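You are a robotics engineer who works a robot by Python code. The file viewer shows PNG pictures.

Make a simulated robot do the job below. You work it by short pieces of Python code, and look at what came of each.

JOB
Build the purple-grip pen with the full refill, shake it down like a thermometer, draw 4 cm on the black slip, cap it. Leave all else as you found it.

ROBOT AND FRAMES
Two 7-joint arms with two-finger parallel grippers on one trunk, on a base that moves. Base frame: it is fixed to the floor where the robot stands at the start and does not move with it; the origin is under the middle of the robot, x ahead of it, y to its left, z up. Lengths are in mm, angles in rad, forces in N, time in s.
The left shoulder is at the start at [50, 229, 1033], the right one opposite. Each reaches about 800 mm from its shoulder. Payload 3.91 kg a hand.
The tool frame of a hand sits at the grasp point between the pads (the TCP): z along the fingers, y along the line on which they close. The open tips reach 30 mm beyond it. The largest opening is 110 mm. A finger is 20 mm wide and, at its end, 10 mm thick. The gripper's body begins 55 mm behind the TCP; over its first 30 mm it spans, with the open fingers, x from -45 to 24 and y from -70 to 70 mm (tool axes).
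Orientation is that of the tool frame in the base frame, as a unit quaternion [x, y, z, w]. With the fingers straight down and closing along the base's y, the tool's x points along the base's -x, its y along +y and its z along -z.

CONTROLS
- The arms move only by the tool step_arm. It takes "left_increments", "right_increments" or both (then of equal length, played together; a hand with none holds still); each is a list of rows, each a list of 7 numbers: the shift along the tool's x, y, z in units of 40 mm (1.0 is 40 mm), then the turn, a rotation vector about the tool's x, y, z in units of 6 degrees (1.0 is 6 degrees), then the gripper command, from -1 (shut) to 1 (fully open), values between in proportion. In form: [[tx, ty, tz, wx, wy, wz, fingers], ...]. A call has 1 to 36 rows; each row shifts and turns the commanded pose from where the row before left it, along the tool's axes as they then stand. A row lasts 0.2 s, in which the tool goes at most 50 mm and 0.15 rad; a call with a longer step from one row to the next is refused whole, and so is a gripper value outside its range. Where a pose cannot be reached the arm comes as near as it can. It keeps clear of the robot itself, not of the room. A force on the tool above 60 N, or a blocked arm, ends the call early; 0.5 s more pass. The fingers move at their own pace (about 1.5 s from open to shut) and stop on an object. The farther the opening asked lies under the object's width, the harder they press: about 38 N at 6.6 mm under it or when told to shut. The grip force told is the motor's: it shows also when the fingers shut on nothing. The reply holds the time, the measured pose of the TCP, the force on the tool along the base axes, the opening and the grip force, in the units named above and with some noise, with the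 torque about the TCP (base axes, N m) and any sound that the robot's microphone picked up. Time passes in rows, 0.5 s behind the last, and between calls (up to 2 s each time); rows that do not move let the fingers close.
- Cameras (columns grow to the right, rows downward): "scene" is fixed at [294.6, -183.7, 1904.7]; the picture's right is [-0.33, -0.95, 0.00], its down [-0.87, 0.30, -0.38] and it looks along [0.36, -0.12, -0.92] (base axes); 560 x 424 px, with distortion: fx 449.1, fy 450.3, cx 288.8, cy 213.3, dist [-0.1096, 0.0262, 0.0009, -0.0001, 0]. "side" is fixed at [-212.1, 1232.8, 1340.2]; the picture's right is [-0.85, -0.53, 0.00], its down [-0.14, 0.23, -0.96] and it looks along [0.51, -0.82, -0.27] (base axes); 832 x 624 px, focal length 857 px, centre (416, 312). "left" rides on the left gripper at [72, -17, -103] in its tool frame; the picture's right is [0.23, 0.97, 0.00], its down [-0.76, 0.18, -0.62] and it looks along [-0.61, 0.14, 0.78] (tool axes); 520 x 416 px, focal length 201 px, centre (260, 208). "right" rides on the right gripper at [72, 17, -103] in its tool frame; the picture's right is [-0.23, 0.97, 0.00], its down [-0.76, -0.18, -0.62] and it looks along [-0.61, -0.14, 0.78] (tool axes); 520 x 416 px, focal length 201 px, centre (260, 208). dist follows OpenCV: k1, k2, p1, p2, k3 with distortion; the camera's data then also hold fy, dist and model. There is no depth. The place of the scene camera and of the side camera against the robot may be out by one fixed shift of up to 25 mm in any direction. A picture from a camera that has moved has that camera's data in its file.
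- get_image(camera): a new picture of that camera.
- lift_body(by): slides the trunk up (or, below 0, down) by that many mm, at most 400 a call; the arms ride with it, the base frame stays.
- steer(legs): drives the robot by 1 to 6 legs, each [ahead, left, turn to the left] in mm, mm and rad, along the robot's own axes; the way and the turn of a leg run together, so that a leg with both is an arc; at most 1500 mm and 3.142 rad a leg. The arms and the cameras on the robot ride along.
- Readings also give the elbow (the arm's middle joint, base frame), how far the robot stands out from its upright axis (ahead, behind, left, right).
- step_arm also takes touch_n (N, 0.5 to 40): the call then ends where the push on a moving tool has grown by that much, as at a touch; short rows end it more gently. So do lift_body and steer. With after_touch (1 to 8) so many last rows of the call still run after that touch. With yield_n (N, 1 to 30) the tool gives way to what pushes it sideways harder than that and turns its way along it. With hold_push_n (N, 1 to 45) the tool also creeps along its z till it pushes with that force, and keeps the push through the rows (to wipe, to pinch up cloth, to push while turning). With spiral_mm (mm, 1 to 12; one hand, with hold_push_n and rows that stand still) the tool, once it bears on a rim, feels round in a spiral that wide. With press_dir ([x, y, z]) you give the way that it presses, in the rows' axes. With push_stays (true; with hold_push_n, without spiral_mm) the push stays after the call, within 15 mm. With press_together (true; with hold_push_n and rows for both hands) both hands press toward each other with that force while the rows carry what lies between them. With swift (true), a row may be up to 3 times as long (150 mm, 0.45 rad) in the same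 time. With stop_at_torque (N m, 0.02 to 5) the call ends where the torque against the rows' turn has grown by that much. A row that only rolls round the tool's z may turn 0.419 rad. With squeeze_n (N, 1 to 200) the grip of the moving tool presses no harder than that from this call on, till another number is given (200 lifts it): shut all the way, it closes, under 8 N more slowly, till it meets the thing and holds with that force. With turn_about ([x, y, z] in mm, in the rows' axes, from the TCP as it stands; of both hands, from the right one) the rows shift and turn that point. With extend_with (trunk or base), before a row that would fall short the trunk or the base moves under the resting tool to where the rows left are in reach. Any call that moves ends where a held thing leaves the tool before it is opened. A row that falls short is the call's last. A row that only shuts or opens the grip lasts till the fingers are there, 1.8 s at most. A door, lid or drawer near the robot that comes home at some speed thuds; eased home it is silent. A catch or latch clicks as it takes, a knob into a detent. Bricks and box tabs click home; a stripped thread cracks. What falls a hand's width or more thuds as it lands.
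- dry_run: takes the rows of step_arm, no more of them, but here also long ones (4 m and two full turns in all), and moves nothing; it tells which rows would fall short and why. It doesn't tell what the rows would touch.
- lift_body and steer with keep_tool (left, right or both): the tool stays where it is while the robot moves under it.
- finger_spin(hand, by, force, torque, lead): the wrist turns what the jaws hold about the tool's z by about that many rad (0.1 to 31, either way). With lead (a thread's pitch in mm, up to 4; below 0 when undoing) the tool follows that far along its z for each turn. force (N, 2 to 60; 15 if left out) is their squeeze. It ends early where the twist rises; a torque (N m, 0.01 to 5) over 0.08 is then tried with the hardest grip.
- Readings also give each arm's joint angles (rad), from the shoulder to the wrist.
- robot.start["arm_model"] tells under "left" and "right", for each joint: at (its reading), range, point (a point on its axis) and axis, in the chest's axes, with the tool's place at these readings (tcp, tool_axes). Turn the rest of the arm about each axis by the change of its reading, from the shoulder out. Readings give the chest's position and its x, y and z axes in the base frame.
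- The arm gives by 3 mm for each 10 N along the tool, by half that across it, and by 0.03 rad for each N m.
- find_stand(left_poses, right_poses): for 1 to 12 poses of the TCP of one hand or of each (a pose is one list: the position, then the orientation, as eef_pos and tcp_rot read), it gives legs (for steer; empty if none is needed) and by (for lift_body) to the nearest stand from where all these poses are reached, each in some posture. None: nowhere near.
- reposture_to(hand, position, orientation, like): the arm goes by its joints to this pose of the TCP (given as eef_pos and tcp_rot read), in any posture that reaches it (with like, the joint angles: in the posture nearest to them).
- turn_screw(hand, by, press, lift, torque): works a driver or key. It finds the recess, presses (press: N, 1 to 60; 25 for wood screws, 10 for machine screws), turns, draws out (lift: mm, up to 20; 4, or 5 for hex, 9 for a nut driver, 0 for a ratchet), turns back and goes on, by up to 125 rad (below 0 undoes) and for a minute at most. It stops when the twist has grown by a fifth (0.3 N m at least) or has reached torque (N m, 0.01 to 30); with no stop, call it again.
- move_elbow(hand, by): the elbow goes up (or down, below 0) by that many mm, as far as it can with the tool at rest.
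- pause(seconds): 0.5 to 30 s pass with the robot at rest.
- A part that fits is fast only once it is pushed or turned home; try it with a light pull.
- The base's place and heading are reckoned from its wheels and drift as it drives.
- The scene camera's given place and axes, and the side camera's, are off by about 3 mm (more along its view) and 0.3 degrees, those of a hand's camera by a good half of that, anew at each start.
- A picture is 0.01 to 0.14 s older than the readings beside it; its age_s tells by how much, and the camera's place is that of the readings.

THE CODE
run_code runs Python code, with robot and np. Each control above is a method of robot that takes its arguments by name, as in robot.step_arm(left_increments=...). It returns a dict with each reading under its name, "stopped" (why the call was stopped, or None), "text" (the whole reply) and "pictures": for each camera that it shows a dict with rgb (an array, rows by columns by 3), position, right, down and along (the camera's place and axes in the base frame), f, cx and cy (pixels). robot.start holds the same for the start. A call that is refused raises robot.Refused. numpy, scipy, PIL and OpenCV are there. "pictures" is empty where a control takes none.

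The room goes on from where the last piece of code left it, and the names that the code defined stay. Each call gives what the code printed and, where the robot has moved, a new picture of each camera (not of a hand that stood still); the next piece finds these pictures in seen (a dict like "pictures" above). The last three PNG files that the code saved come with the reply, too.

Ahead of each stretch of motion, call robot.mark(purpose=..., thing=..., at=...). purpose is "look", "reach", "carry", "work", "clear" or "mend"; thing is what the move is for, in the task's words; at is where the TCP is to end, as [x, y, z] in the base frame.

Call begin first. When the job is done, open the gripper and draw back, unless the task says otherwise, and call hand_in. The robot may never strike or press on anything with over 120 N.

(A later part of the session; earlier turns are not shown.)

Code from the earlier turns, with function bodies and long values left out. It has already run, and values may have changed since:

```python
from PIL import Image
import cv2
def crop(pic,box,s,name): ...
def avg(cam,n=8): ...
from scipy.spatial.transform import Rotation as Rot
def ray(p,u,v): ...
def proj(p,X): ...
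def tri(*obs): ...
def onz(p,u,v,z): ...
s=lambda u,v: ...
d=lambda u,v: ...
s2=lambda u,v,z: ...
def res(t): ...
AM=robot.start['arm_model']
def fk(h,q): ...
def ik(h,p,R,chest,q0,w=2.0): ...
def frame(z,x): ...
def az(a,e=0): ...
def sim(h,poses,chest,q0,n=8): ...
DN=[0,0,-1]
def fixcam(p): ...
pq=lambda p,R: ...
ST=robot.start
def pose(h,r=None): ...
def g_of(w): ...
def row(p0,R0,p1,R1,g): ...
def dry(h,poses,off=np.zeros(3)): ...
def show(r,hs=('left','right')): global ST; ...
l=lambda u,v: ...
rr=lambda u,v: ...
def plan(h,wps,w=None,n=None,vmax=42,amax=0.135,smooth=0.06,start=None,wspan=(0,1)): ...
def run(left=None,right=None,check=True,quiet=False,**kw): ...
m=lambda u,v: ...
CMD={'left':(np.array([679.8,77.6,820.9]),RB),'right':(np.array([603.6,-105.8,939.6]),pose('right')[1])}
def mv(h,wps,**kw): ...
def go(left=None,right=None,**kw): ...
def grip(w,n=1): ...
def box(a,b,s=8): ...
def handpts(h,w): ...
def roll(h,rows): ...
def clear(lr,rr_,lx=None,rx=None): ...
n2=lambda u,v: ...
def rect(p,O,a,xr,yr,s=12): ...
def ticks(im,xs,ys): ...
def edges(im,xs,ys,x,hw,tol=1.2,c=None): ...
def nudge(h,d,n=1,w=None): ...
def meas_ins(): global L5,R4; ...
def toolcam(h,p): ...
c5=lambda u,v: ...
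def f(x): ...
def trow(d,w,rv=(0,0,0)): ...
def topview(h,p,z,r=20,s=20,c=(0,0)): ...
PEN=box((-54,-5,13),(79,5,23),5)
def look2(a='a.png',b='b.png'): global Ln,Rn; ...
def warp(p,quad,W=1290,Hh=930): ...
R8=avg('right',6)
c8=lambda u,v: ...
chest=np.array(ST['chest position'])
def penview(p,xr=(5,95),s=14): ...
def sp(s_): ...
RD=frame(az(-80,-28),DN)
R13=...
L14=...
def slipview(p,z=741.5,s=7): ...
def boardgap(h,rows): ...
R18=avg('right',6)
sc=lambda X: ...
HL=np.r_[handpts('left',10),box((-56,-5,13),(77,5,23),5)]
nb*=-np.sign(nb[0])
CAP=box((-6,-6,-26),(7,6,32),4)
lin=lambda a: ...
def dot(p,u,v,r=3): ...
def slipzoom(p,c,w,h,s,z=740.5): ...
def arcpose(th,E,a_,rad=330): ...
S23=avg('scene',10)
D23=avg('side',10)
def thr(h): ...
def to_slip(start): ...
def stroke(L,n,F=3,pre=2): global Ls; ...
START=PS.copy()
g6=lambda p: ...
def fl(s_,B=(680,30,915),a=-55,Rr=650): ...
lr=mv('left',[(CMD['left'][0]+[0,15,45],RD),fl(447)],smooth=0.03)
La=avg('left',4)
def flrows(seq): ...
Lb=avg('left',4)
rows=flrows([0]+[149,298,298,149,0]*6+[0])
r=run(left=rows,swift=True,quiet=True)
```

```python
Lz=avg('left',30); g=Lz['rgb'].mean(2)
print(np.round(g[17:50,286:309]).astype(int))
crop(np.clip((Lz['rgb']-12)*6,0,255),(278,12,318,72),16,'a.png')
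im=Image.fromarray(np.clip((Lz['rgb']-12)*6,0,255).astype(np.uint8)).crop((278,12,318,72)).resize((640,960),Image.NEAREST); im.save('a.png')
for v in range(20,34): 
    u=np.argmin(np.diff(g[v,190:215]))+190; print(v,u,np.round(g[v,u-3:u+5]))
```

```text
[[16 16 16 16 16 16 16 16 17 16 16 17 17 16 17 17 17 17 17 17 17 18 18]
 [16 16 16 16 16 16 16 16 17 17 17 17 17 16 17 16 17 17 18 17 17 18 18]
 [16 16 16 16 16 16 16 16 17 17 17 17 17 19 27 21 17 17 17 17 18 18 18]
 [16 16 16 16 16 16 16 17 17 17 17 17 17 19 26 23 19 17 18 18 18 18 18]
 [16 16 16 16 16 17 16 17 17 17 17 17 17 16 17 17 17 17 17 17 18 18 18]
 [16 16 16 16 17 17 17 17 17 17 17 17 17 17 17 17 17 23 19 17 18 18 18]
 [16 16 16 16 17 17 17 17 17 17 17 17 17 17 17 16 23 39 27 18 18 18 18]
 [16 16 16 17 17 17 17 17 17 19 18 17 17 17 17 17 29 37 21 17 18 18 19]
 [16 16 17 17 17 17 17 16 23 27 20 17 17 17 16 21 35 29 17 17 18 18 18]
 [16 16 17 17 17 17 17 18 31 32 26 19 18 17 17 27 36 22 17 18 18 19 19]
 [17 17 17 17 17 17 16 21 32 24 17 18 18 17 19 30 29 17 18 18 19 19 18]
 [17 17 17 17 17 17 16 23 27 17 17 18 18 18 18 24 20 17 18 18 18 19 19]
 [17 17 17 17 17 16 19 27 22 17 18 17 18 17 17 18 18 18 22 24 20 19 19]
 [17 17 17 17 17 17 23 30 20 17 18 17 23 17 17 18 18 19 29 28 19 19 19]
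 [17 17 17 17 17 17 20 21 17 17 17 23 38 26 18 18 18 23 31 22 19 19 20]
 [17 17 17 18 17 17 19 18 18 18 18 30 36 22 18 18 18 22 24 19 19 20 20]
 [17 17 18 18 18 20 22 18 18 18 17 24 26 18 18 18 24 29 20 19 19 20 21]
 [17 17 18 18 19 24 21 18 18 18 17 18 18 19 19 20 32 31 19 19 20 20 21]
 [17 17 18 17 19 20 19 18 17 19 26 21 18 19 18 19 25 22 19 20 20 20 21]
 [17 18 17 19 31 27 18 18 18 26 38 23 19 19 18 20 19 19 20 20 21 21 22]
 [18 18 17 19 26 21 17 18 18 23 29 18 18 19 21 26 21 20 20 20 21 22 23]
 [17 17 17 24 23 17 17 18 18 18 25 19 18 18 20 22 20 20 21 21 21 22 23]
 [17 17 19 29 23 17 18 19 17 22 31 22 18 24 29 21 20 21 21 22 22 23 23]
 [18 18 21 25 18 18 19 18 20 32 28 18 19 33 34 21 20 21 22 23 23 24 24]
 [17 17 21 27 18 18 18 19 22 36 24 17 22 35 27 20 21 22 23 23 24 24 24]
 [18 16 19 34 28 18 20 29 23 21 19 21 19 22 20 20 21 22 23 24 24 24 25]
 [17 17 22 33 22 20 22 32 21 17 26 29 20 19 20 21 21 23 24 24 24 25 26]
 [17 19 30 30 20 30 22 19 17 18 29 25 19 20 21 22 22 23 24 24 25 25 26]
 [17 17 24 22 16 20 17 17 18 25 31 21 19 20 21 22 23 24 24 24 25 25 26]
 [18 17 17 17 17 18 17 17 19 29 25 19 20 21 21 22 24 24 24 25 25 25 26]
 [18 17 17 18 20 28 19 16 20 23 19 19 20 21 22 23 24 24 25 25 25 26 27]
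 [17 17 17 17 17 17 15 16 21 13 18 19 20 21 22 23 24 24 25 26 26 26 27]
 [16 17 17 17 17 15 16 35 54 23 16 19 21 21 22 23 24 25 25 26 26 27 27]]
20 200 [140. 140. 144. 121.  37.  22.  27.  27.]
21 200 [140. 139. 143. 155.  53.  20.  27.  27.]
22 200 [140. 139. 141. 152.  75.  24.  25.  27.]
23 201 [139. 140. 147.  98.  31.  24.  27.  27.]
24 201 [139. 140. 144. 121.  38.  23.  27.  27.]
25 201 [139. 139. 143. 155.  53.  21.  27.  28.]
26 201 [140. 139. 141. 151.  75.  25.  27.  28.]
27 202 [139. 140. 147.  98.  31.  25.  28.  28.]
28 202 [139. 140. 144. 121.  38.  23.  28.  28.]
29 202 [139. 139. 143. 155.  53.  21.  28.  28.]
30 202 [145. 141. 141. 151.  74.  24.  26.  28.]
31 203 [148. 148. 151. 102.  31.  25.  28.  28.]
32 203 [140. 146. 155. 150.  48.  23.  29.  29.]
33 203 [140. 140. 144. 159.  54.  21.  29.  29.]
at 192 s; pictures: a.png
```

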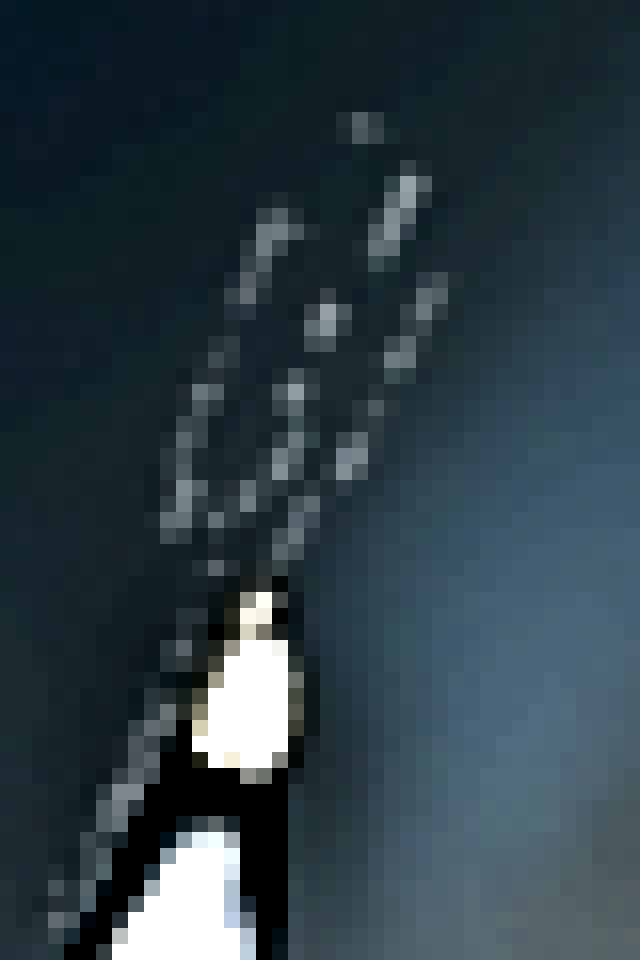

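```python
import time
def jac_ik(h,p,R,q,it=6):
    m=AM[h]; q=np.array(q,float)
    for _ in range(it):
        Rr=np.eye(3); t=np.zeros(3); P=[];A=[]
        for i in range(7):
            a=np.array(m['axis'][i]); pt=np.array(m['point'][i]); P.append(Rr@pt+t);A.append(Rr@a)
            Ri=cv2.Rodrigues(a*(q[i]-m['at'][i]))[0]; t=t+Rr@(pt-Ri@pt); Rr=Rr@Ri
        tcp=Rr@np.array(m['tcp'])+t; RT_=Rr@np.array(m['tool_axes']).T; A=np.array(A);P=np.array(P)
        J=np.r_[np.cross(A,tcp-P).T,200*A.T]; e=np.r_[p-chest-tcp,200*cv2.Rodrigues(R@RT_.T)[0].ravel()]
        if np.linalg.norm(e)<0.5: break
        q+=J.T@np.linalg.solve(J@J.T+25*np.eye(6),e)
    return q,np.linalg.norm(e),P+chest
def track(h,q,a,b,n):
    rv=Rot.from_matrix(b[1]@a[1].T).as_rotvec(); Q=[];em=0;Ps=[]
    for k in range(1,n+1):
        q,e,P=jac_ik(h,a[0]+(b[0]-a[0])*k/n,cv2.Rodrigues(rv*k/n)[0]@a[1],q); Q.append(q); em=max(em,e);Ps.append(P)
    return np.array(Q),em,np.array(Ps)
chest=np.array(ST['chest position']); rg=np.array(AM['left']['range']); up=(pose('left')[0]+[0,15,45],RD)
q0,_,_=jac_ik('left',*up,ST['left_joint angles']); res_=[];t0=time.time(); HLs=HL[::7]
for a_ in (-110,-95,-80,-30,-15,0,15):
  for ex in (520,580,640,700,760):
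    for ey in (-40,60,160,260,360):
      for th0 in (1.35,1.12,0.9,0.68):
        E=(ex,ey,915); ths=th0-0.449*np.arange(5); ps=[arcpose(t,E,a_) for t in ths]
        W=np.array([p-190*R[:,2] for p,R in ps]); dd=np.linalg.norm(W-chest-[50,229,0],axis=1)
        if dd.max()>585 or dd.min()<265: continue
        pts=np.concatenate([HLs@R.T+p for p,R in ps])
        if pts[:,0].max()>990 or ((pts[:,0]<410)&(pts[:,1]<330)).any(): continue
        mk=(pts[:,1]<-20)&(pts[:,2]<1060)
        if mk.any() and ((pts[mk]-[787,-77,741])@nb).min()<50: continue
        if pts[:,1].min()<-210: continue
        Q,em,_=track('left',q0,up,ps[0],10); mg0=np.minimum(Q-rg[:,0],rg[:,1]-Q).min(); QQ=[Q[-1]]
        for i in range(4):
            Q,e,_=track('left',QQ[-1],ps[i],ps[i+1],2); QQ.append(Q[-1]); em=max(em,e)
        QQ=np.array(QQ); dq=abs(np.diff(QQ,axis=0)).max(0); mg=np.minimum(QQ-rg[:,0],rg[:,1]-QQ).min()
        s6=abs(QQ[:,5]).min() if (QQ[:,5]>0).all() or (QQ[:,5]<0).all() else 0
        res_.append((s6,mg,mg0,em,dq,a_,E,th0,QQ))
print(len(res_),time.time()-t0)
ok=[x for x in res_ if x[3]<2 and x[1]>0.05 and x[0]>0.2]
for x in sorted(ok,key=lambda x:x[4].max())[:22]: print('s6 %.2f mg %.2f mg0 %.2f'%x[:3],x[4],x[5:8])
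```

```text
61 0.7342162132263184
at 192 s; pictures: none, as the robot has not moved
```

```python
rng=np.random.default_rng(0)
def swingposes(Pm,Rm,ax,n,rad=332,step=0.449):
    w=Rm@ax; C=Pm-rad*Rm[:,0]; out=[]
    for k in range(n+1):
        Q=cv2.Rodrigues(w*step*(k-n/2))[0]; R=Q@Rm; out.append((C+rad*R[:,0],R))
    return out
def evalswing(v,n):
    Pm=v[:3]; Rm=frame(az(v[3],v[4]),DN)@cv2.Rodrigues(np.array([0,0,np.radians(v[5])]))[0]; ax=np.array([0,np.sin(np.radians(v[6])),np.cos(np.radians(v[6]))])
    ps=swingposes(Pm,Rm,ax,n)
    if ps[0][0][2]<ps[-1][0][2]: ps=ps[::-1]
    W=np.array([p-190*R[:,2] for p,R in ps]); dd=np.linalg.norm(W-chest-[50,229,0],axis=1)
    if dd.max()>585 or dd.min()<265: return
    pts=np.concatenate([HLs@R.T+p for p,R in ps])
    if pts[:,0].max()>980 or pts[:,2].min()<810 or ((pts[:,0]<420)&(pts[:,1]<330)).any() or pts[:,1].min()<-200: return
    mk=(pts[:,1]<-20)&(pts[:,2]<1060)
    if mk.any() and ((pts[mk]-[787,-77,741])@nb).min()<60: return
    Q,em,_=track('left',q0,up,ps[-1],10); mg0=np.minimum(Q-rg[:,0],rg[:,1]-Q).min(); QQ=[Q[-1]]; zmin=9999
    for i in range(n,0,-1):
        Q,e,P=track('left',QQ[-1],ps[i],ps[i-1],2); QQ.append(Q[-1]); em=max(em,e); zmin=min(zmin,P[:,3:6,2].min())
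    QQ=np.array(QQ); dq=abs(np.diff(QQ,axis=0)).max(0); mg=np.minimum(QQ-rg[:,0],rg[:,1]-QQ).min()
    s6=abs(QQ[:,5]).min() if (QQ[:,5]>0).all() or (QQ[:,5]<0).all() else 0
    if em>2 or mg<0.08 or s6<0.25 or zmin<860: return
    return dict(v=v,n=n,ps=ps,dq=dq,mg=mg,mg0=mg0,s6=s6,QQ=QQ,down=np.array([-R[2,0] for p,R in ps]))
found=[];t0=time.time()
while time.time()-t0<40:
    v=rng.uniform([480,-100,880,-120,-50,-60,0],[880,600,1200,50,60,60,180]); x=evalswing(v,int(rng.choice([3,4])))
    if x: found.append(x)
print(len(found))
for n in (3,4):
    for x in sorted([x for x in found if x['n']==n and x['down'][1:-1].max()>0.85],key=lambda x:x['dq'].max())[:12]: print(n,x['v'].round(),x['dq'],'s6 %.2f mg %.2f mg0 %.2f'%(x['s6'],x['mg'],x['mg0']),x['down'])
```

```text
379
3 [ 822.  131. 1053.  -12.   24.  -23.   11.] [0.18 0.29 0.29 0.06 0.22 0.25 0.12] s6 0.98 mg 0.15 mg0 0.14 [0.39 0.73 0.91 0.92]
3 [ 866.  275. 1005.    1.   30.    7.  173.] [0.27 0.3  0.19 0.03 0.2  0.21 0.2 ] s6 1.08 mg 0.26 mg0 0.38 [0.57 0.8  0.88 0.77]
3 [ 657.   31. 1024. -119.  -10.   34.   58.] [0.33 0.11 0.1  0.27 0.19 0.22 0.12] s6 1.02 mg 0.27 mg0 0.27 [0.36 0.7  0.9  0.92]
3 [ 692.  -14. 1045. -102.   -4.   27.   46.] [0.35 0.18 0.1  0.32 0.16 0.29 0.17] s6 0.54 mg 0.45 mg0 0.45 [0.47 0.79 0.95 0.92]
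3 [ 746.   40. 1107.  -92.  -10.   42.   39.] [0.35 0.1  0.09 0.33 0.17 0.3  0.21] s6 0.57 mg 0.46 mg0 0.46 [0.19 0.58 0.85 0.96]
3 [730.  76. 979. -54.  31.   5.  37.] [0.26 0.36 0.16 0.02 0.28 0.26 0.09] s6 0.65 mg 0.50 mg0 0.43 [0.51 0.77 0.89 0.83]
3 [ 726.    7. 1008.  -94.  -31.   32.   58.] [0.37 0.22 0.06 0.21 0.16 0.26 0.1 ] s6 0.65 mg 0.50 mg0 0.44 [0.15 0.56 0.86 0.99]
3 [ 799.  326. 1078.  -17.   28.   25.  173.] [0.33 0.29 0.21 0.2  0.41 0.28 0.07] s6 0.68 mg 0.09 mg0 0.36 [0.36 0.69 0.87 0.89]
3 [830. 428. 974.   3.  21.  10.  20.] [0.19 0.41 0.14 0.17 0.06 0.42 0.43] s6 0.48 mg 0.67 mg0 0.51 [0.7  0.89 0.9  0.74]
3 [ 797.  111. 1156.  -84.   -1.   19.   73.] [0.4  0.46 0.14 0.35 0.25 0.41 0.22] s6 0.73 mg 0.31 mg0 0.31 [0.66 0.89 0.95 0.81]
3 [ 712.  299. 1070.  -87.  -31.   30.   54.] [0.45 0.26 0.07 0.47 0.39 0.4  0.31] s6 0.83 mg 0.11 mg0 0.11 [0.16 0.57 0.87 1.  ]
3 [ 716.  213. 1165.  -88.  -11.   35.   60.] [0.47 0.25 0.1  0.45 0.36 0.37 0.21] s6 0.70 mg 0.24 mg0 0.24 [0.35 0.68 0.88 0.9 ]
4 [ 775.  -26. 1080.  -65.    2.   55.    5.] [0.29 0.21 0.14 0.2  0.42 0.24 0.28] s6 0.47 mg 0.10 mg0 0.40 [-0.27  0.17  0.58  0.87  0.99]
4 [813. 209. 965. -35.  21.   2.  21.] [0.38 0.27 0.22 0.15 0.44 0.18 0.16] s6 0.60 mg 0.15 mg0 0.15 [0.51 0.8  0.94 0.89 0.66]
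4 [ 771.  188. 1027.  -67.  -14.   31.   56.] [0.44 0.46 0.06 0.16 0.28 0.4  0.19] s6 0.54 mg 0.47 mg0 0.47 [0.13 0.53 0.83 0.96 0.9 ]
4 [ 751.  233. 1123.  -61.  -17.   45.   60.] [0.45 0.47 0.06 0.18 0.3  0.46 0.21] s6 0.56 mg 0.28 mg0 0.47 [-0.04  0.35  0.68  0.87  0.89]
4 [ 802.  434. 1077.  -30.  -34.   47.   52.] [0.43 0.43 0.23 0.32 0.36 0.52 0.29] s6 0.38 mg 0.23 mg0 0.50 [-0.28  0.16  0.57  0.86  0.99]
4 [ 827.  427. 1003.  -37.  -24.   25.   53.] [0.52 0.52 0.2  0.39 0.45 0.5  0.3 ] s6 0.40 mg 0.35 mg0 0.50 [0.08 0.5  0.83 0.99 0.95]
4 [ 760.  381. 1079.  -62.   -8.   45.   34.] [0.54 0.17 0.13 0.35 0.35 0.29 0.22] s6 0.60 mg 0.30 mg0 0.30 [-0.09  0.34  0.7   0.91  0.95]
4 [ 716.  222. 1080.  -74.  -12.   36.   74.] [0.49 0.49 0.02 0.16 0.34 0.55 0.21] s6 0.82 mg 0.19 mg0 0.38 [0.22 0.56 0.79 0.87 0.77]
4 [729. 248. 998. -72. -31.  11.  63.] [0.45 0.49 0.13 0.52 0.37 0.56 0.34] s6 0.27 mg 0.08 mg0 0.47 [0.11 0.53 0.84 0.99 0.94]
4 [ 839.  445. 1001.  -38.    2.   40.   49.] [0.07 0.56 0.05 0.16 0.14 0.13 0.16] s6 0.58 mg 0.32 mg0 0.32 [0.17 0.52 0.76 0.86 0.79]
4 [662. 533. 976.  17.  22.  15.   5.] [0.18 0.48 0.47 0.06 0.31 0.56 0.19] s6 0.37 mg 0.18 mg0 0.20 [0.39 0.71 0.89 0.9  0.72]
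4 [ 733.  152. 1061.  -56.  -25.   37.   69.] [0.61 0.65 0.43 0.44 0.26 0.63 0.67] s6 0.28 mg 0.30 mg0 0.36 [-0.01  0.39  0.72  0.91  0.91]
at 192 s; pictures: none, as the robot has not moved
```

```python
cost=lambda x:x['dq'].max()+max(0,0.9-x['down'][1:-1].max())+max(0,0.25-x['mg'])+max(0,0.25-x['mg0'])+max(0,0.5-x['s6'])
best=[]
for x in sorted([x for x in found if x['n']==4],key=cost)[:4]:
    t0=time.time()
    while time.time()-t0<10:
        y=evalswing(x['v']+rng.normal(size=7)*[25,25,20,5,5,5,6]*rng.choice([.3,1]),4)
        if y and cost(y)<cost(x): x=y
    best.append(x); print(x['v'].round(),x['dq'],'s6 %.2f mg %.2f mg0 %.2f'%(x['s6'],x['mg'],x['mg0']),x['down']); print('   ',[p.round().tolist() for p,_ in x['ps']])
    dry('left',[('',*up)]+[('',*p) for p in x['ps'][::-1]+x['ps'][1:]]+[('',START+[0,15,50],RD),('',START,RD)])
```

```text
[ 910.  297. 1042.   -5.   35.   13.  165.] [0.24 0.18 0.19 0.22 0.24 0.11 0.07] s6 1.05 mg 0.25 mg0 0.31 [0.25 0.59 0.8  0.86 0.75]
    [[882.0, 518.0, 1225.0], [915.0, 426.0, 1114.0], [910.0, 297.0, 1042.0], [867.0, 157.0, 1022.0], [795.0, 33.0, 1059.0]]
left every row is in reach
[ 902.  150. 1010.  -24.   35.  -20.   22.] [0.14 0.21 0.21 0.16 0.21 0.09 0.03] s6 0.79 mg 0.49 mg0 0.44 [0.12 0.49 0.77 0.9  0.85]
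    [[794.0, -4.0, 1228.0], [855.0, 46.0, 1103.0], [902.0, 150.0, 1010.0], [926.0, 290.0, 968.0], [923.0, 437.0, 985.0]]
left every row is in reach
[860.  83. 990. -83.   1.  37.  45.] [0.25 0.19 0.09 0.23 0.22 0.13 0.1 ] s6 0.96 mg 0.28 mg0 0.28 [0.18 0.55 0.8  0.9  0.82]
    [[907.0, 280.0, 1195.0], [908.0, 194.0, 1075.0], [860.0, 83.0, 990.0], [773.0, -32.0, 958.0], [664.0, -128.0, 985.0]]
left every row is in reach
[919. 312. 963.   4.  27.  -2. 171.] [0.2  0.2  0.18 0.19 0.22 0.1  0.12] s6 0.99 mg 0.33 mg0 0.33 [0.52 0.78 0.89 0.82 0.59]
    [[884.0, 570.0, 1087.0], [916.0, 455.0, 999.0], [919.0, 312.0, 963.0], [892.0, 168.0, 986.0], [841.0, 53.0, 1062.0]]
left every row is in reach
at 192 s; pictures: scene, side
```

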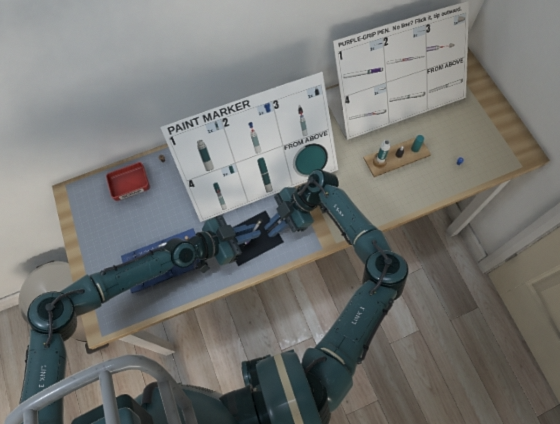

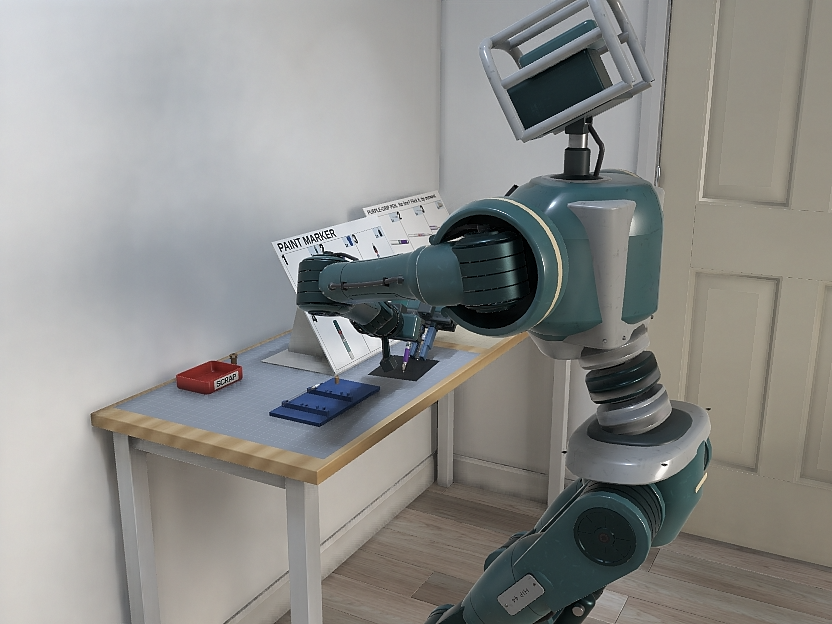

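```python
SW=[(p+[-25,0,0],R) for p,R in best[1]['ps']]
CMD['left']=(pose('left')[0],RD)
lr=mv('left',[(CMD['left'][0]+[0,15,45],RD),SW[0]],smooth=0.03); clear(lr,[],PEN,CAP); boardgap('left',lr)
robot.mark(purpose='mend',thing='pen, swung again because it still writes dry',at=SW[0][0].tolist())
r=go(lr,quiet=True)
def swrows(seq): return [row(*SW[i],*SW[j],-1) for i,j in zip(seq[:-1],seq[1:])]
rows=swrows([0]+[1,2,3,4,4,3,2,1,0,0]*3); print(np.array(rows[:2])*[40,40,40,6,6,6,1],len(rows))
if r is not None and not r['stopped']:
    robot.mark(purpose='work',thing='pen, shaken down like a thermometer',at=SW[0][0].tolist())
    r=run(left=rows,swift=True)
Lb=avg('left',4); Image.fromarray(np.vstack([penview(La),penview(Lb)])).save('a.png')
```

```text
gap [ 45.  66.  83. 101. 117. 122. 133. 149. 170. 194. 219. 236. 249. 262. 274. 291. 305. 304.]
zmin [[ 746.  774.  801.  825.  842.  856.  868.  880.  895.  908.  913.  921.  932.  948.  967.  990. 1011. 1018.]
 [ 749.  749.  749.  749.  749.  749.  749.  749.  749.  749.  749.  749.  749.  749.  749.  749.  749.  749.]]
board [80, 92, 100, 105, 110, 116, 121, 127, 133, 140, 147, 154, 161, 169, 177, 186, 192, 195]
t 196.6 stopped None
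  left [769.6, -3.5, 1228.2] [-0.224, 0.293, -0.634, 0.679] F [0.3, -0.4, 0.1] T [0.0, -0.01, -0.02] w 10.0 gf 38.0 q [1.007, -0.049, -0.909, 1.569, 1.827, 0.866, -0.298]
  * right_still pressing with 15
  * left joints allow a turn about the tool's z of [3.491, -3.316]
   err left [0.48 0.21 0.2 ] [-0.17 -0.09  0.07]
[[-32.91 133.96 -53.14  -0.     9.49  23.91  -1.  ]
 [-32.91 133.96 -53.14   0.     9.49  23.91  -1.  ]] 30
t 203.9 stopped None
  left [771.9, -3.1, 1222.8] [-0.223, 0.294, -0.634, 0.68] F [-0.2, 0.1, -1.4] T [0.01, -0.02, 0.04] w 10.1 gf 37.9 q [0.929, -0.105, -0.822, 1.56, 1.733, 0.768, -0.302]
  right [704.0, -267.3, 769.4] [0.697, -0.607, -0.287, -0.252] F [-2.3, -0.2, 15.3] T [0.18, 0.05, 0.07] w 11.8 gf 27.7 q [1.079, 0.958, -1.401, 1.108, -0.904, 1.325, 1.34]
  * right_still pressing with 15
  * left joints allow a turn about the tool's z of [2.793, -3.316]
at 204 s; pictures: scene, left, side, a.png
```

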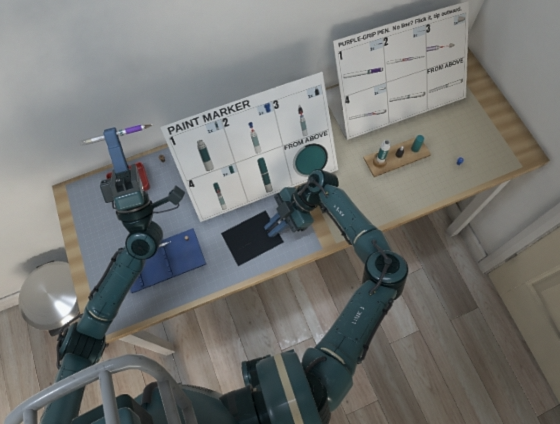

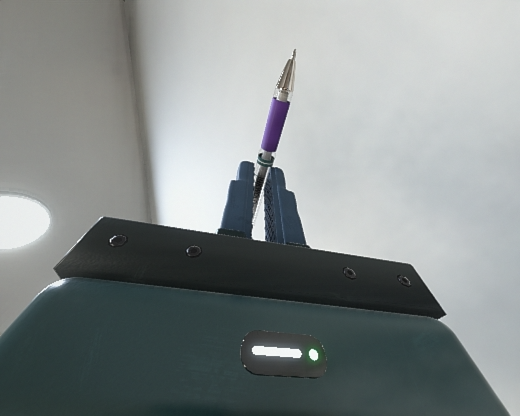

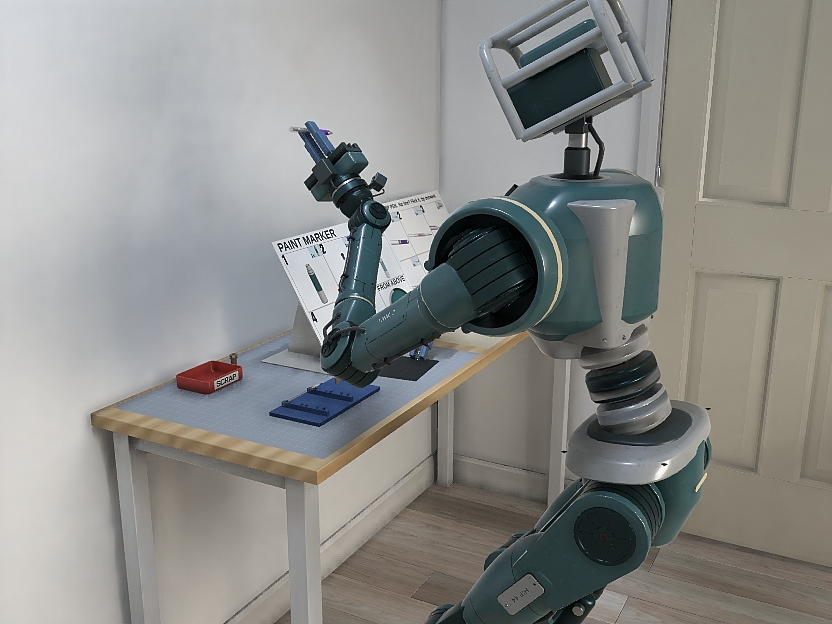

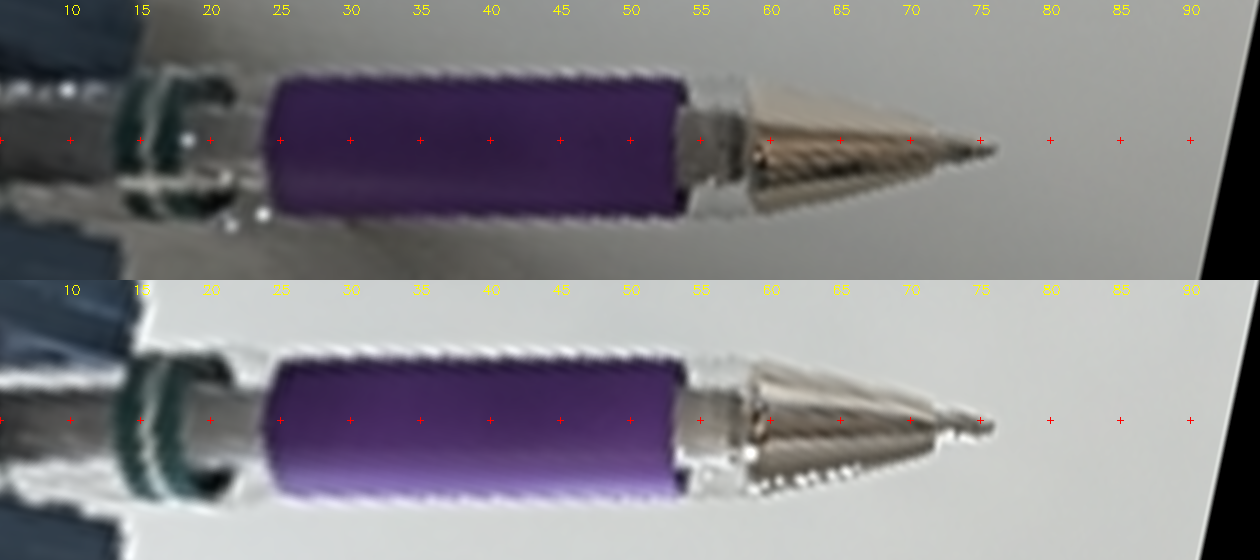

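```python
if to_slip(START+[0,0,2]):
    PS=pose('left')[0]; stroke(12,6)
```

```text
gap [301. 288. 273. 263. 251. 240. 224. 201. 178. 159. 144. 134. 130. 117. 100.  82.  64.  58.]
zmin [[1005.  986.  964.  945.  931.  920.  912.  908.  897.  883.  872.  861.  848.  834.  810.  783.  759.  750.]
 [ 749.  749.  749.  749.  749.  749.  749.  749.  749.  749.  749.  749.  749.  749.  749.  749.  749.  749.]]
t 208.0 stopped None
  left [682.7, -175.3, 833.5] [0.55, 0.658, -0.33, 0.395] F [0.3, 0.1, 0.3] T [0.01, 0.01, -0.02] w 10.1 gf 38.5 q [1.438, -0.017, -1.967, 1.295, 2.096, -0.089, -0.572]
  * right_still pressing with 15
  * left joints allow a turn about the tool's z of [2.618, -4.189]
   err left [-1.6 -0.4  2.7] [ 0.06 -0.    0.23]
t 211.3 stopped stopped in row 14 (left hand): the force on the tool changed by as much as was asked; the commanded pose now lies on the row's line, as far along as the tool got
  left [684.1, -175.1, 816.7] [0.551, 0.657, -0.331, 0.394] F [1.1, 0.1, 0.8] T [0.0, 0.02, 0.03] w 10.1 gf 37.8 q [1.361, -0.019, -1.922, 1.246, 2.063, -0.119, -0.62]
  * right_still pressing with 15
  * left joints allow a turn about the tool's z of [2.618, -4.189]
  * stopped in row 14 (left hand) the force on the tool changed by as much as was asked; the commanded pose now lies on the row's line, as far along as the tool got
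t 213.2 stopped None
  left [685.4, -187.0, 817.3] [0.551, 0.657, -0.331, 0.394] F [-1.1, 0.8, 3.5] T [0.15, 0.02, 0.03] w 10.1 gf 37.7 q [1.344, -0.054, -1.901, 1.196, 2.058, -0.141, -0.627]
  right [703.9, -267.3, 769.4] [0.698, -0.607, -0.287, -0.251] F [-1.1, -1.0, 13.5] T [0.2, 0.09, 0.02] w 11.8 gf 27.7 q [1.079, 0.958, -1.401, 1.108, -0.904, 1.323, 1.34]
  * right_still pressing with 15
  * left joints allow a turn about the tool's z of [2.443, -4.189]
[  1.3 -11.9   0.6]
at 213 s; pictures: scene, left, side, b.png
```

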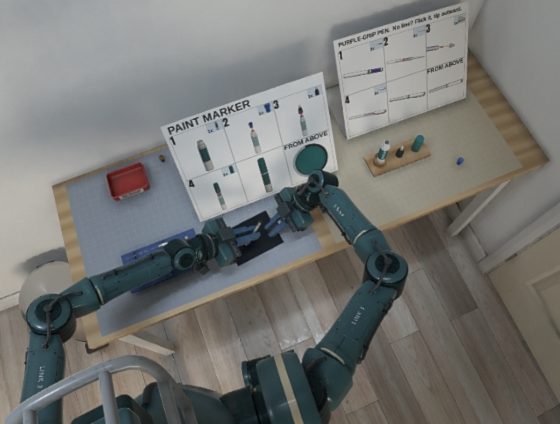

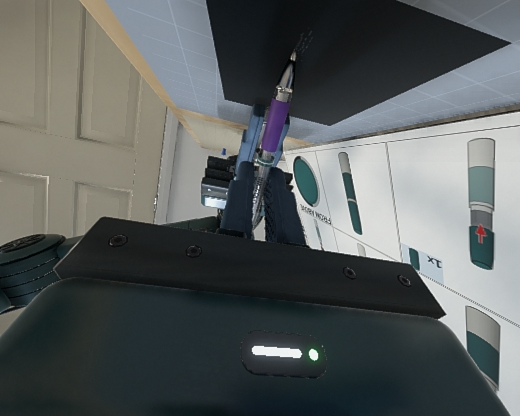

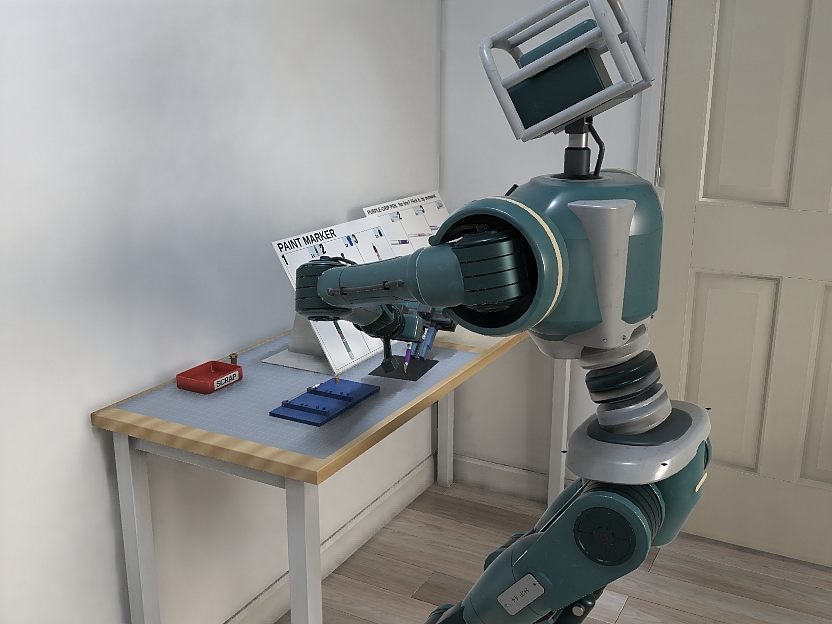

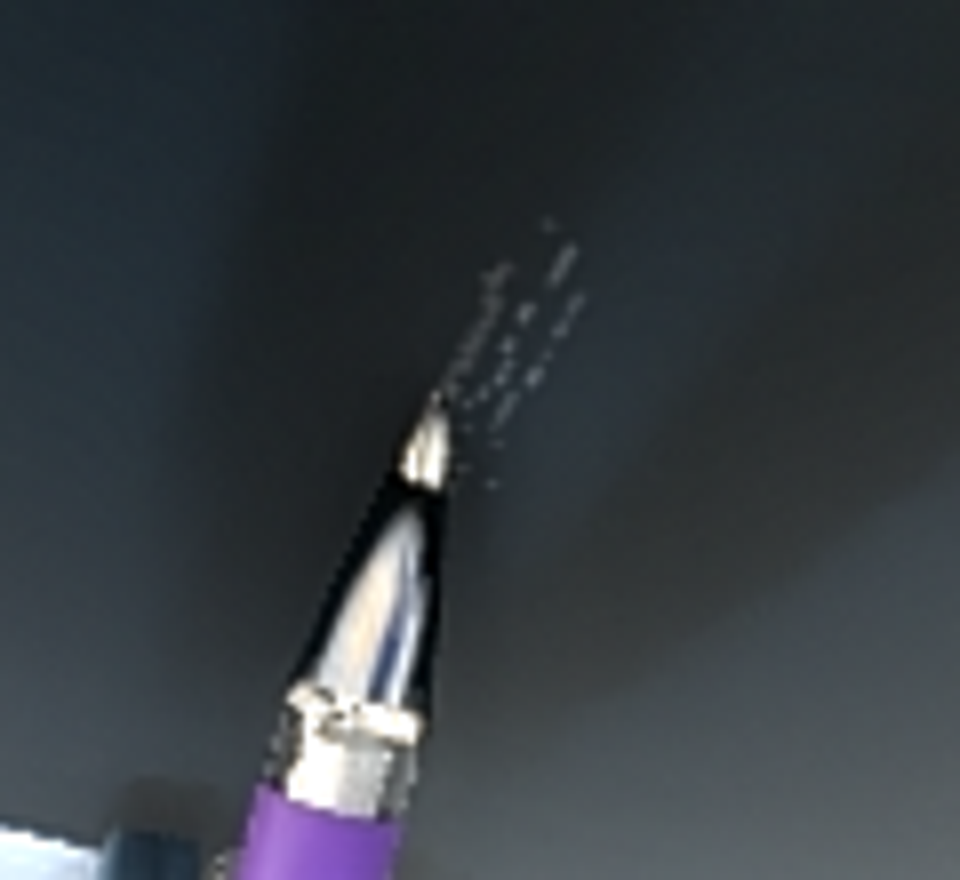

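```python
stroke(14,14,F=6,pre=3)
b=dict(Ls); b['rgb']=np.clip((Ls['rgb']-10)*4,0,255)
Image.fromarray(np.vstack([slipzoom(b,(-35,16),21,7,30),penview(g6(Lz)),penview(g6(Ls))])).save('a.png')
```

```text
t 217.1 stopped None
  left [688.4, -202.0, 815.0] [0.551, 0.657, -0.33, 0.395] F [-0.6, 0.6, 5.1] T [0.17, 0.05, 0.0] w 10.1 gf 38.4 q [1.309, -0.101, -1.864, 1.119, 2.046, -0.178, -0.649]
  right [703.9, -267.3, 769.4] [0.697, -0.607, -0.287, -0.252] F [-1.3, -0.8, 15.1] T [0.19, 0.09, 0.02] w 11.8 gf 28.4 q [1.079, 0.956, -1.401, 1.107, -0.904, 1.325, 1.339]
  * right_still pressing with 15
  * left joints allow a turn about the tool's z of [2.443, -4.189]
[  3.  -15.   -2.3]
at 217 s; pictures: scene, left, side, b.png, a.png
```

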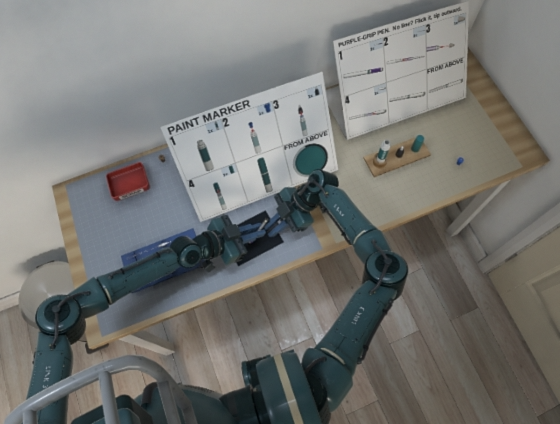

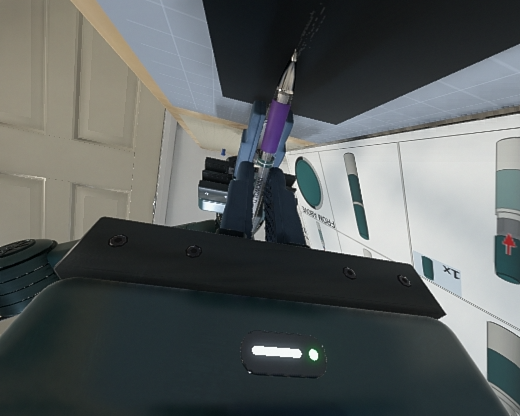

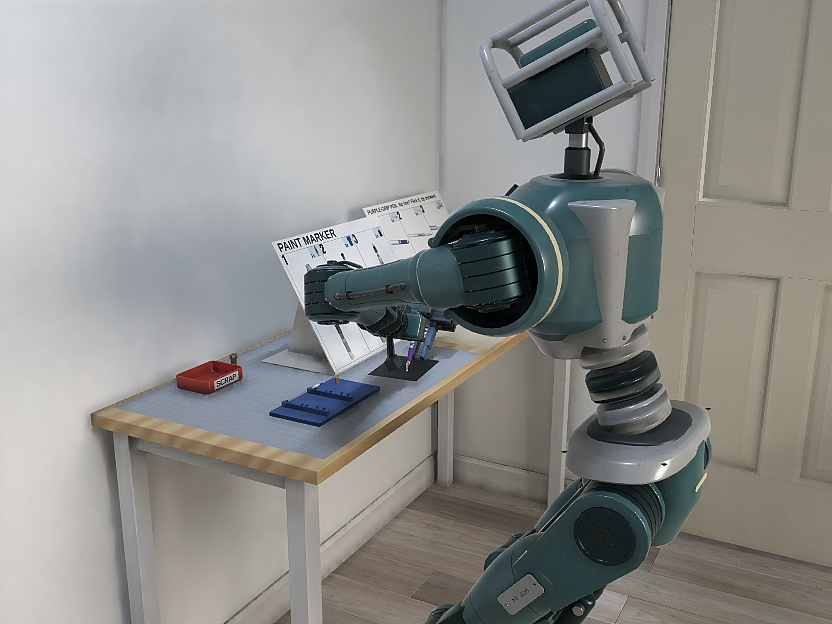

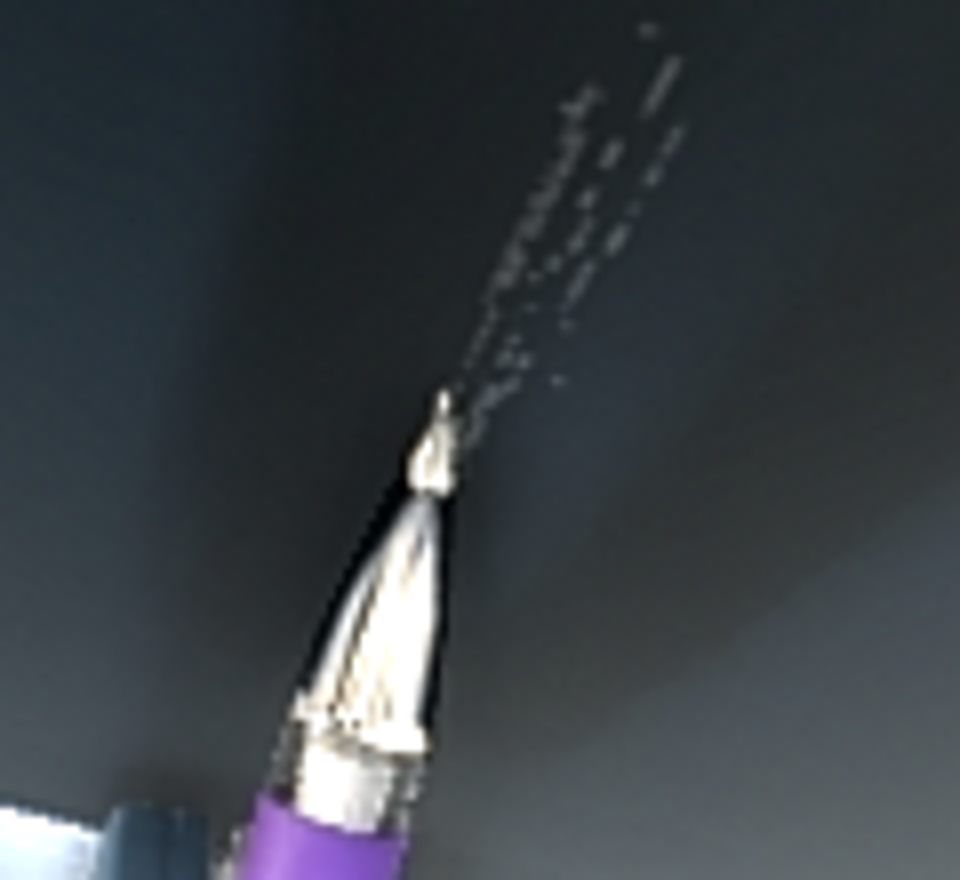

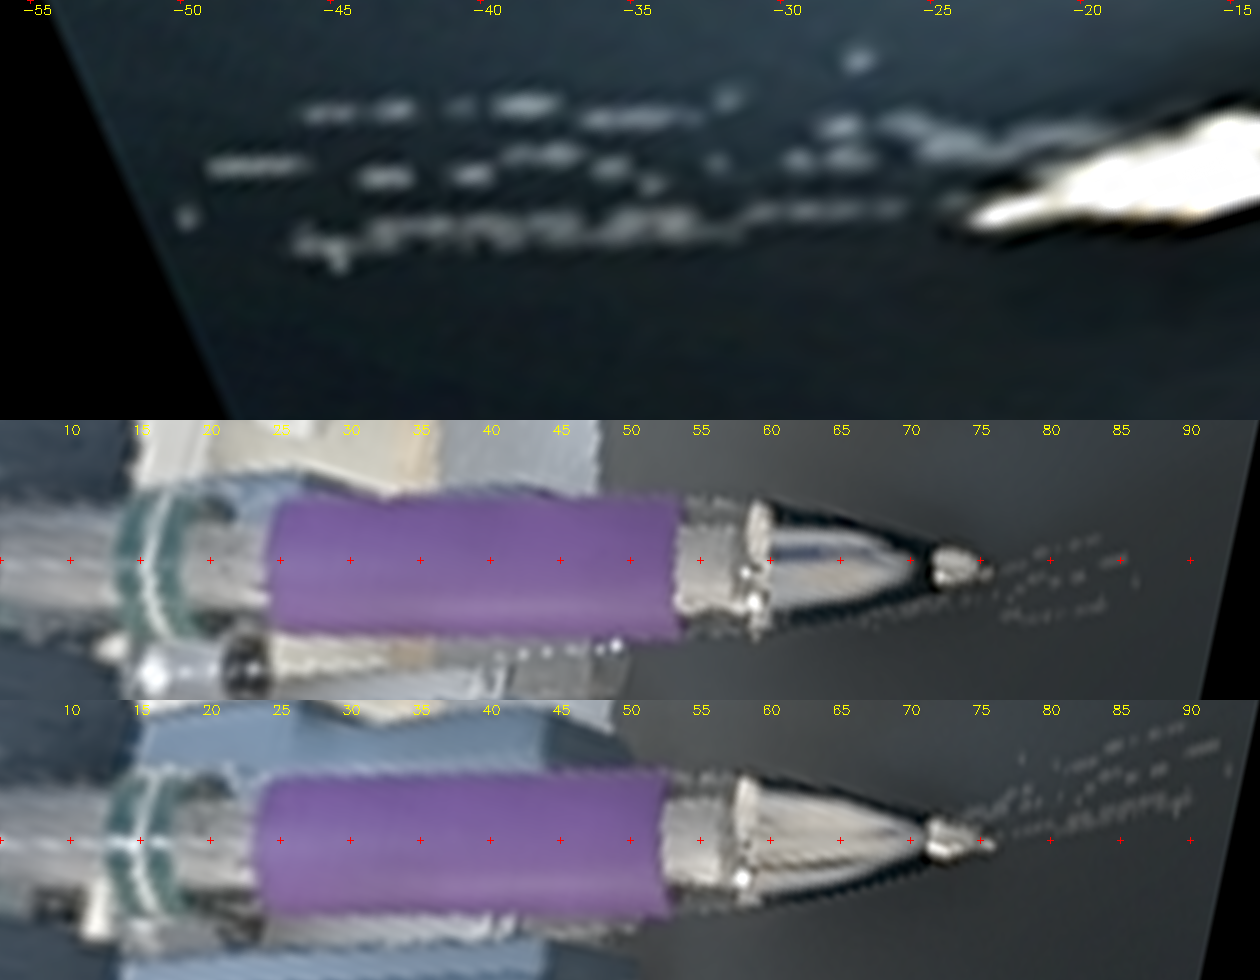

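```python
g=R13['rgb'].mean(2)
print(np.round(g[67:72,76:180:3]).astype(int))
g=R8['rgb'].mean(2)
print(np.round(g[153:158,348:468:3]).astype(int))
g=R18['rgb'].mean(2)
print(np.round(g[166:173,204:217]).astype(int))
g=D23['rgb'].mean(2)
print(np.round(g[366:378,398:413]).astype(int))
g=S23['rgb'].mean(2)
print(np.round(g[239:252,237:256],0).astype(int), g[205,240], g[262,225])
```

```text
[[ 69  69  70  70  70  71  71  72  72  73  73  73  73  73  73  75  75  75  75  76  75  76  75  75  75  75  76  75  75  75  74  74  74  73  69]
 [ 49  50  52  52  52  52  52  53  53  55  55  55  54  54  56  61  60  61  60  61  61  62  61  61  61  61  59  60  60  60  61  59  58  59  57]
 [172 174 176 177 176 177 177 176 178 179 179 186 198 199 187 124 134 125 125 125 125 130 125 125 125 125 125 124 125 123 124 122 122 123 123]
 [248 249 250 250 250 250 251 250 251 251 251 253 250 251 254 255 255 255 255 254 254 255 254 254 254 254 254 254 254 253 253 253 253 254 254]
 [237 240 238 238 237 239 244 238 240 240 240 248 241 240 240 241 245 240 245 249 251 251 248 242 239 240 241 241 240 240 239 237 237 240 239]]
[[171 174 176 177 180 184 188 192 194 195 195 198 198 198 199 199 198 200 200 199 199 203 205 198 199 198 197 196 201 195 195 196 195 195 204 195 195 194 193
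  194]
 [184 188 191 193 196 208 211 214 219 219 220 221 223 223 224 224 224 226 227 226 225 229 222 225 225 223 222 225 232 233 231 231 232 232 233 231 231 232 230
  230]
 [118 121 124 125 127  84  87  89  89  90  92  92  92  93  94  93  94  94  94  94  93  99  92  93  93  92  92  96  34  34  34  34  34  32  33  32  32  32  32
   33]
 [ 25  26  25  25  26  29  29  30  30  30  31  31  31  31  30  30  30  30  30  30  31  30  31  30  30  30  29  33  38  38  38  38  38  38  38  38  38  38  38
   38]
 [ 38  38  38  39  39  40  41  43  42  42  43  43  44  44  43  43  43  43  43  43  43  43  43  43  43  42  43  42  43  43  43  43  43  43  43  43  43  44  42
   43]]
[[33 32 34 32 31 30 30 29 29 30 30 30 30]
 [32 44 32 32 30 30 29 29 29 29 29 30 29]
 [32 33 31 28 26 27 32 28 29 33 28 29 29]
 [34 26 76 85 35 42 42 37 35 31 28 29 28]
 [ 2  0  1 12 26 26 25 26 26 27 28 28 28]
 [ 4  5 17 10 29 26 27 28 28 27 28 28 28]
 [ 0 26  2 26 28 27 27 27 28 27 28 27 28]]
[[54 53 54 54 53 53 53 52 53 52 52 51 51 51 51]
 [53 53 53 53 53 53 53 53 52 52 52 52 51 51 50]
 [53 53 52 52 52 53 53 52 53 52 52 52 51 50 51]
 [52 53 52 51 53 52 52 52 51 55 59 52 49 51 51]
 [53 52 52 52 52 52 52 51 60 56 48 49 50 51 52]
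 [52 52 52 52 52 53 54 68 57 50 52 51 50 50 50]
 [52 52 52 52 52 51 53 51 50 51 50 51 51 51 51]
 [52 52 53 51 55 57 52 51 51 50 51 52 52 51 51]
 [54 53 52 57 55 52 52 51 51 52 52 51 51 52 50]
 [52 52 52 54 52 52 51 51 53 51 51 51 51 50 50]
 [51 52 51 52 51 51 51 51 51 52 51 51 50 50 50]
 [46 50 50 49 49 52 51 51 52 51 51 51 49 49 50]]
[[34 34 34 35 34 34 35 35 35 35 35 35 35 35 34 35 35 35 35]
 [35 35 34 35 34 35 35 35 35 35 35 35 35 35 35 35 35 35 35]
 [34 35 35 34 35 35 35 35 35 35 35 35 35 35 36 35 35 35 35]
 [35 35 35 35 35 35 35 35 35 35 35 35 36 36 40 36 36 36 36]
 [35 35 35 36 36 36 35 35 35 35 36 36 41 38 39 36 35 36 36]
 [35 35 35 35 35 35 35 35 37 36 41 42 38 36 36 35 36 36 36]
 [36 35 35 35 35 35 35 36 39 37 37 36 36 35 36 36 36 36 36]
 [35 35 35 35 36 36 36 36 36 35 35 35 35 35 35 36 36 36 36]
 [36 35 35 35 36 39 39 36 36 35 36 35 36 35 36 36 36 36 36]
 [35 36 37 38 38 36 36 35 36 35 35 36 36 36 36 36 36 36 36]
 [36 37 37 36 36 35 36 36 35 35 36 36 36 36 36 36 36 36 36]
 [35 36 36 35 36 36 36 35 36 36 36 36 36 36 36 36 36 36 36]
 [35 35 35 36 36 36 36 36 36 36 36 36 36 36 36 36 36 36 36]] 180.1 142.76666666666668
at 217 s; pictures: none, as the robot has not moved
```

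```python
g=D23['rgb'].mean(2)
print(np.round(g[373:384,376:412]).astype(int))
print('board',g[345,372])
g=R13['rgb'][18:25,85:93]; print(np.round(g.transpose(2,0,1),1))
r1=robot.get_image(camera='right')['pictures']['right']['rgb']; print(r1.dtype, r1[150:156,290:300,1])
```

```text
[[ 57  56  57  56  57  57  55  56  55  54  54  55  54  53  53  54  53  54  53  54  53  53  52  52  53  51  55  57  52  51  51  50  51  52  52  51]
 [ 52  55  55  55  56  55  56  55  55  55  55  54  54  54  54  53  54  53  53  53  52  52  54  53  52  57  55  52  52  51  51  52  52  51  51  52]
 [ 30  34  34  37  40  43  47  51  53  53  52  52  53  53  53  53  53  53  52  52  52  52  52  52  52  54  52  52  51  51  53  51  51  51  51  50]
 [200 204 179 183 109  77  85  23  33  31  34  36  39  44  48  50  51  51  51  51  53  52  51  52  51  52  51  51  51  51  51  52  51  51  50  50]
 [168 168 168 174 183 190 193 198 205 179 178 149  70  85  21  31  30  32  35  39  40  45  46  50  50  49  49  52  51  51  52  51  51  51  49  49]
 [166 166 167 169 165 165 167 175 166 171 176 182 189 194 197 200 173 182 152  69  78  83  27  29  30  33  36  40  43  48  48  49  48  48  49  49]
 [165 165 164 165 168 174 166 164 165 165 165 165 165 166 168 170 177 180 181 187 188 190 198 171 178 150  67  83  82  26  28  28  32  32  35  42]
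 [170 171 170 174 169 163 164 164 165 165 165 165 164 164 167 174 164 165 165 168 170 172 172 173 173 182 190 185 188 196 170 174 181 108  73  81]
 [163 166 172 163 166 168 172 168 166 165 164 163 164 174 166 164 164 166 164 165 164 163 163 167 170 169 169 170 169 169 169 169 170 178 184 194]
 [174 164 162 163 164 164 165 164 165 164 168 176 174 167 164 165 165 164 165 165 164 165 171 170 164 165 164 163 164 164 164 168 168 173 170 166]
 [162 162 161 163 164 164 164 164 164 166 173 163 163 165 165 168 170 170 167 163 169 169 165 162 164 164 164 164 164 164 163 164 171 162 162 164]]
board 232.16666666666666
[[[61.  61.  61.2 60.5 60.5 61.2 61.3 61.3]
  [60.5 60.7 60.8 60.8 61.8 60.7 61.8 61.5]
  [60.2 60.7 60.3 67.5 60.8 61.7 61.8 62.2]
  [60.7 60.3 60.  67.5 67.2 61.3 62.8 62.3]
  [60.5 60.5 60.8 60.7 62.2 61.7 61.8 62. ]
  [60.5 61.8 61.8 62.2 61.8 61.8 61.3 61.5]
  [61.3 62.  61.7 62.3 62.2 62.3 61.7 62.3]]

 [[70.3 70.7 70.8 70.  69.8 70.2 70.5 70.8]
  [70.  70.2 70.5 70.2 70.7 69.7 70.7 70.5]
  [69.7 70.  69.8 76.5 69.8 70.  70.5 71.5]
  [70.  69.8 69.5 76.5 75.8 70.2 71.8 71.2]
  [69.8 69.7 69.7 69.2 71.3 71.3 71.5 71.5]
  [69.3 70.3 70.3 70.5 71.  71.3 71.  71.2]
  [70.  70.7 70.  70.8 71.3 71.8 71.5 71.7]]

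 [[79.7 80.3 80.8 80.5 80.3 81.2 81.2 81.2]
  [79.5 80.3 80.8 80.7 81.2 80.3 81.3 80.8]
  [79.8 80.7 80.8 87.5 80.5 80.8 81.  81.5]
  [80.7 80.8 80.2 87.3 86.7 80.7 81.8 81.2]
  [80.5 81.  80.5 80.  81.5 81.3 81.3 81.5]
  [79.8 81.3 81.2 81.  80.8 81.2 81.3 81.7]
  [80.5 81.2 80.7 81.  81.  81.7 81.7 82.7]]]
uint8 [[53 54 53 53 54 54 54 53 53 55]
 [52 56 55 56 54 54 55 56 54 55]
 [55 56 57 56 55 54 55 56 57 56]
 [54 57 56 55 56 56 56 56 57 56]
 [55 56 57 56 57 56 55 55 56 55]
 [55 53 56 56 56 57 56 55 57 58]]
at 217 s; pictures: none, as the robot has not moved
```

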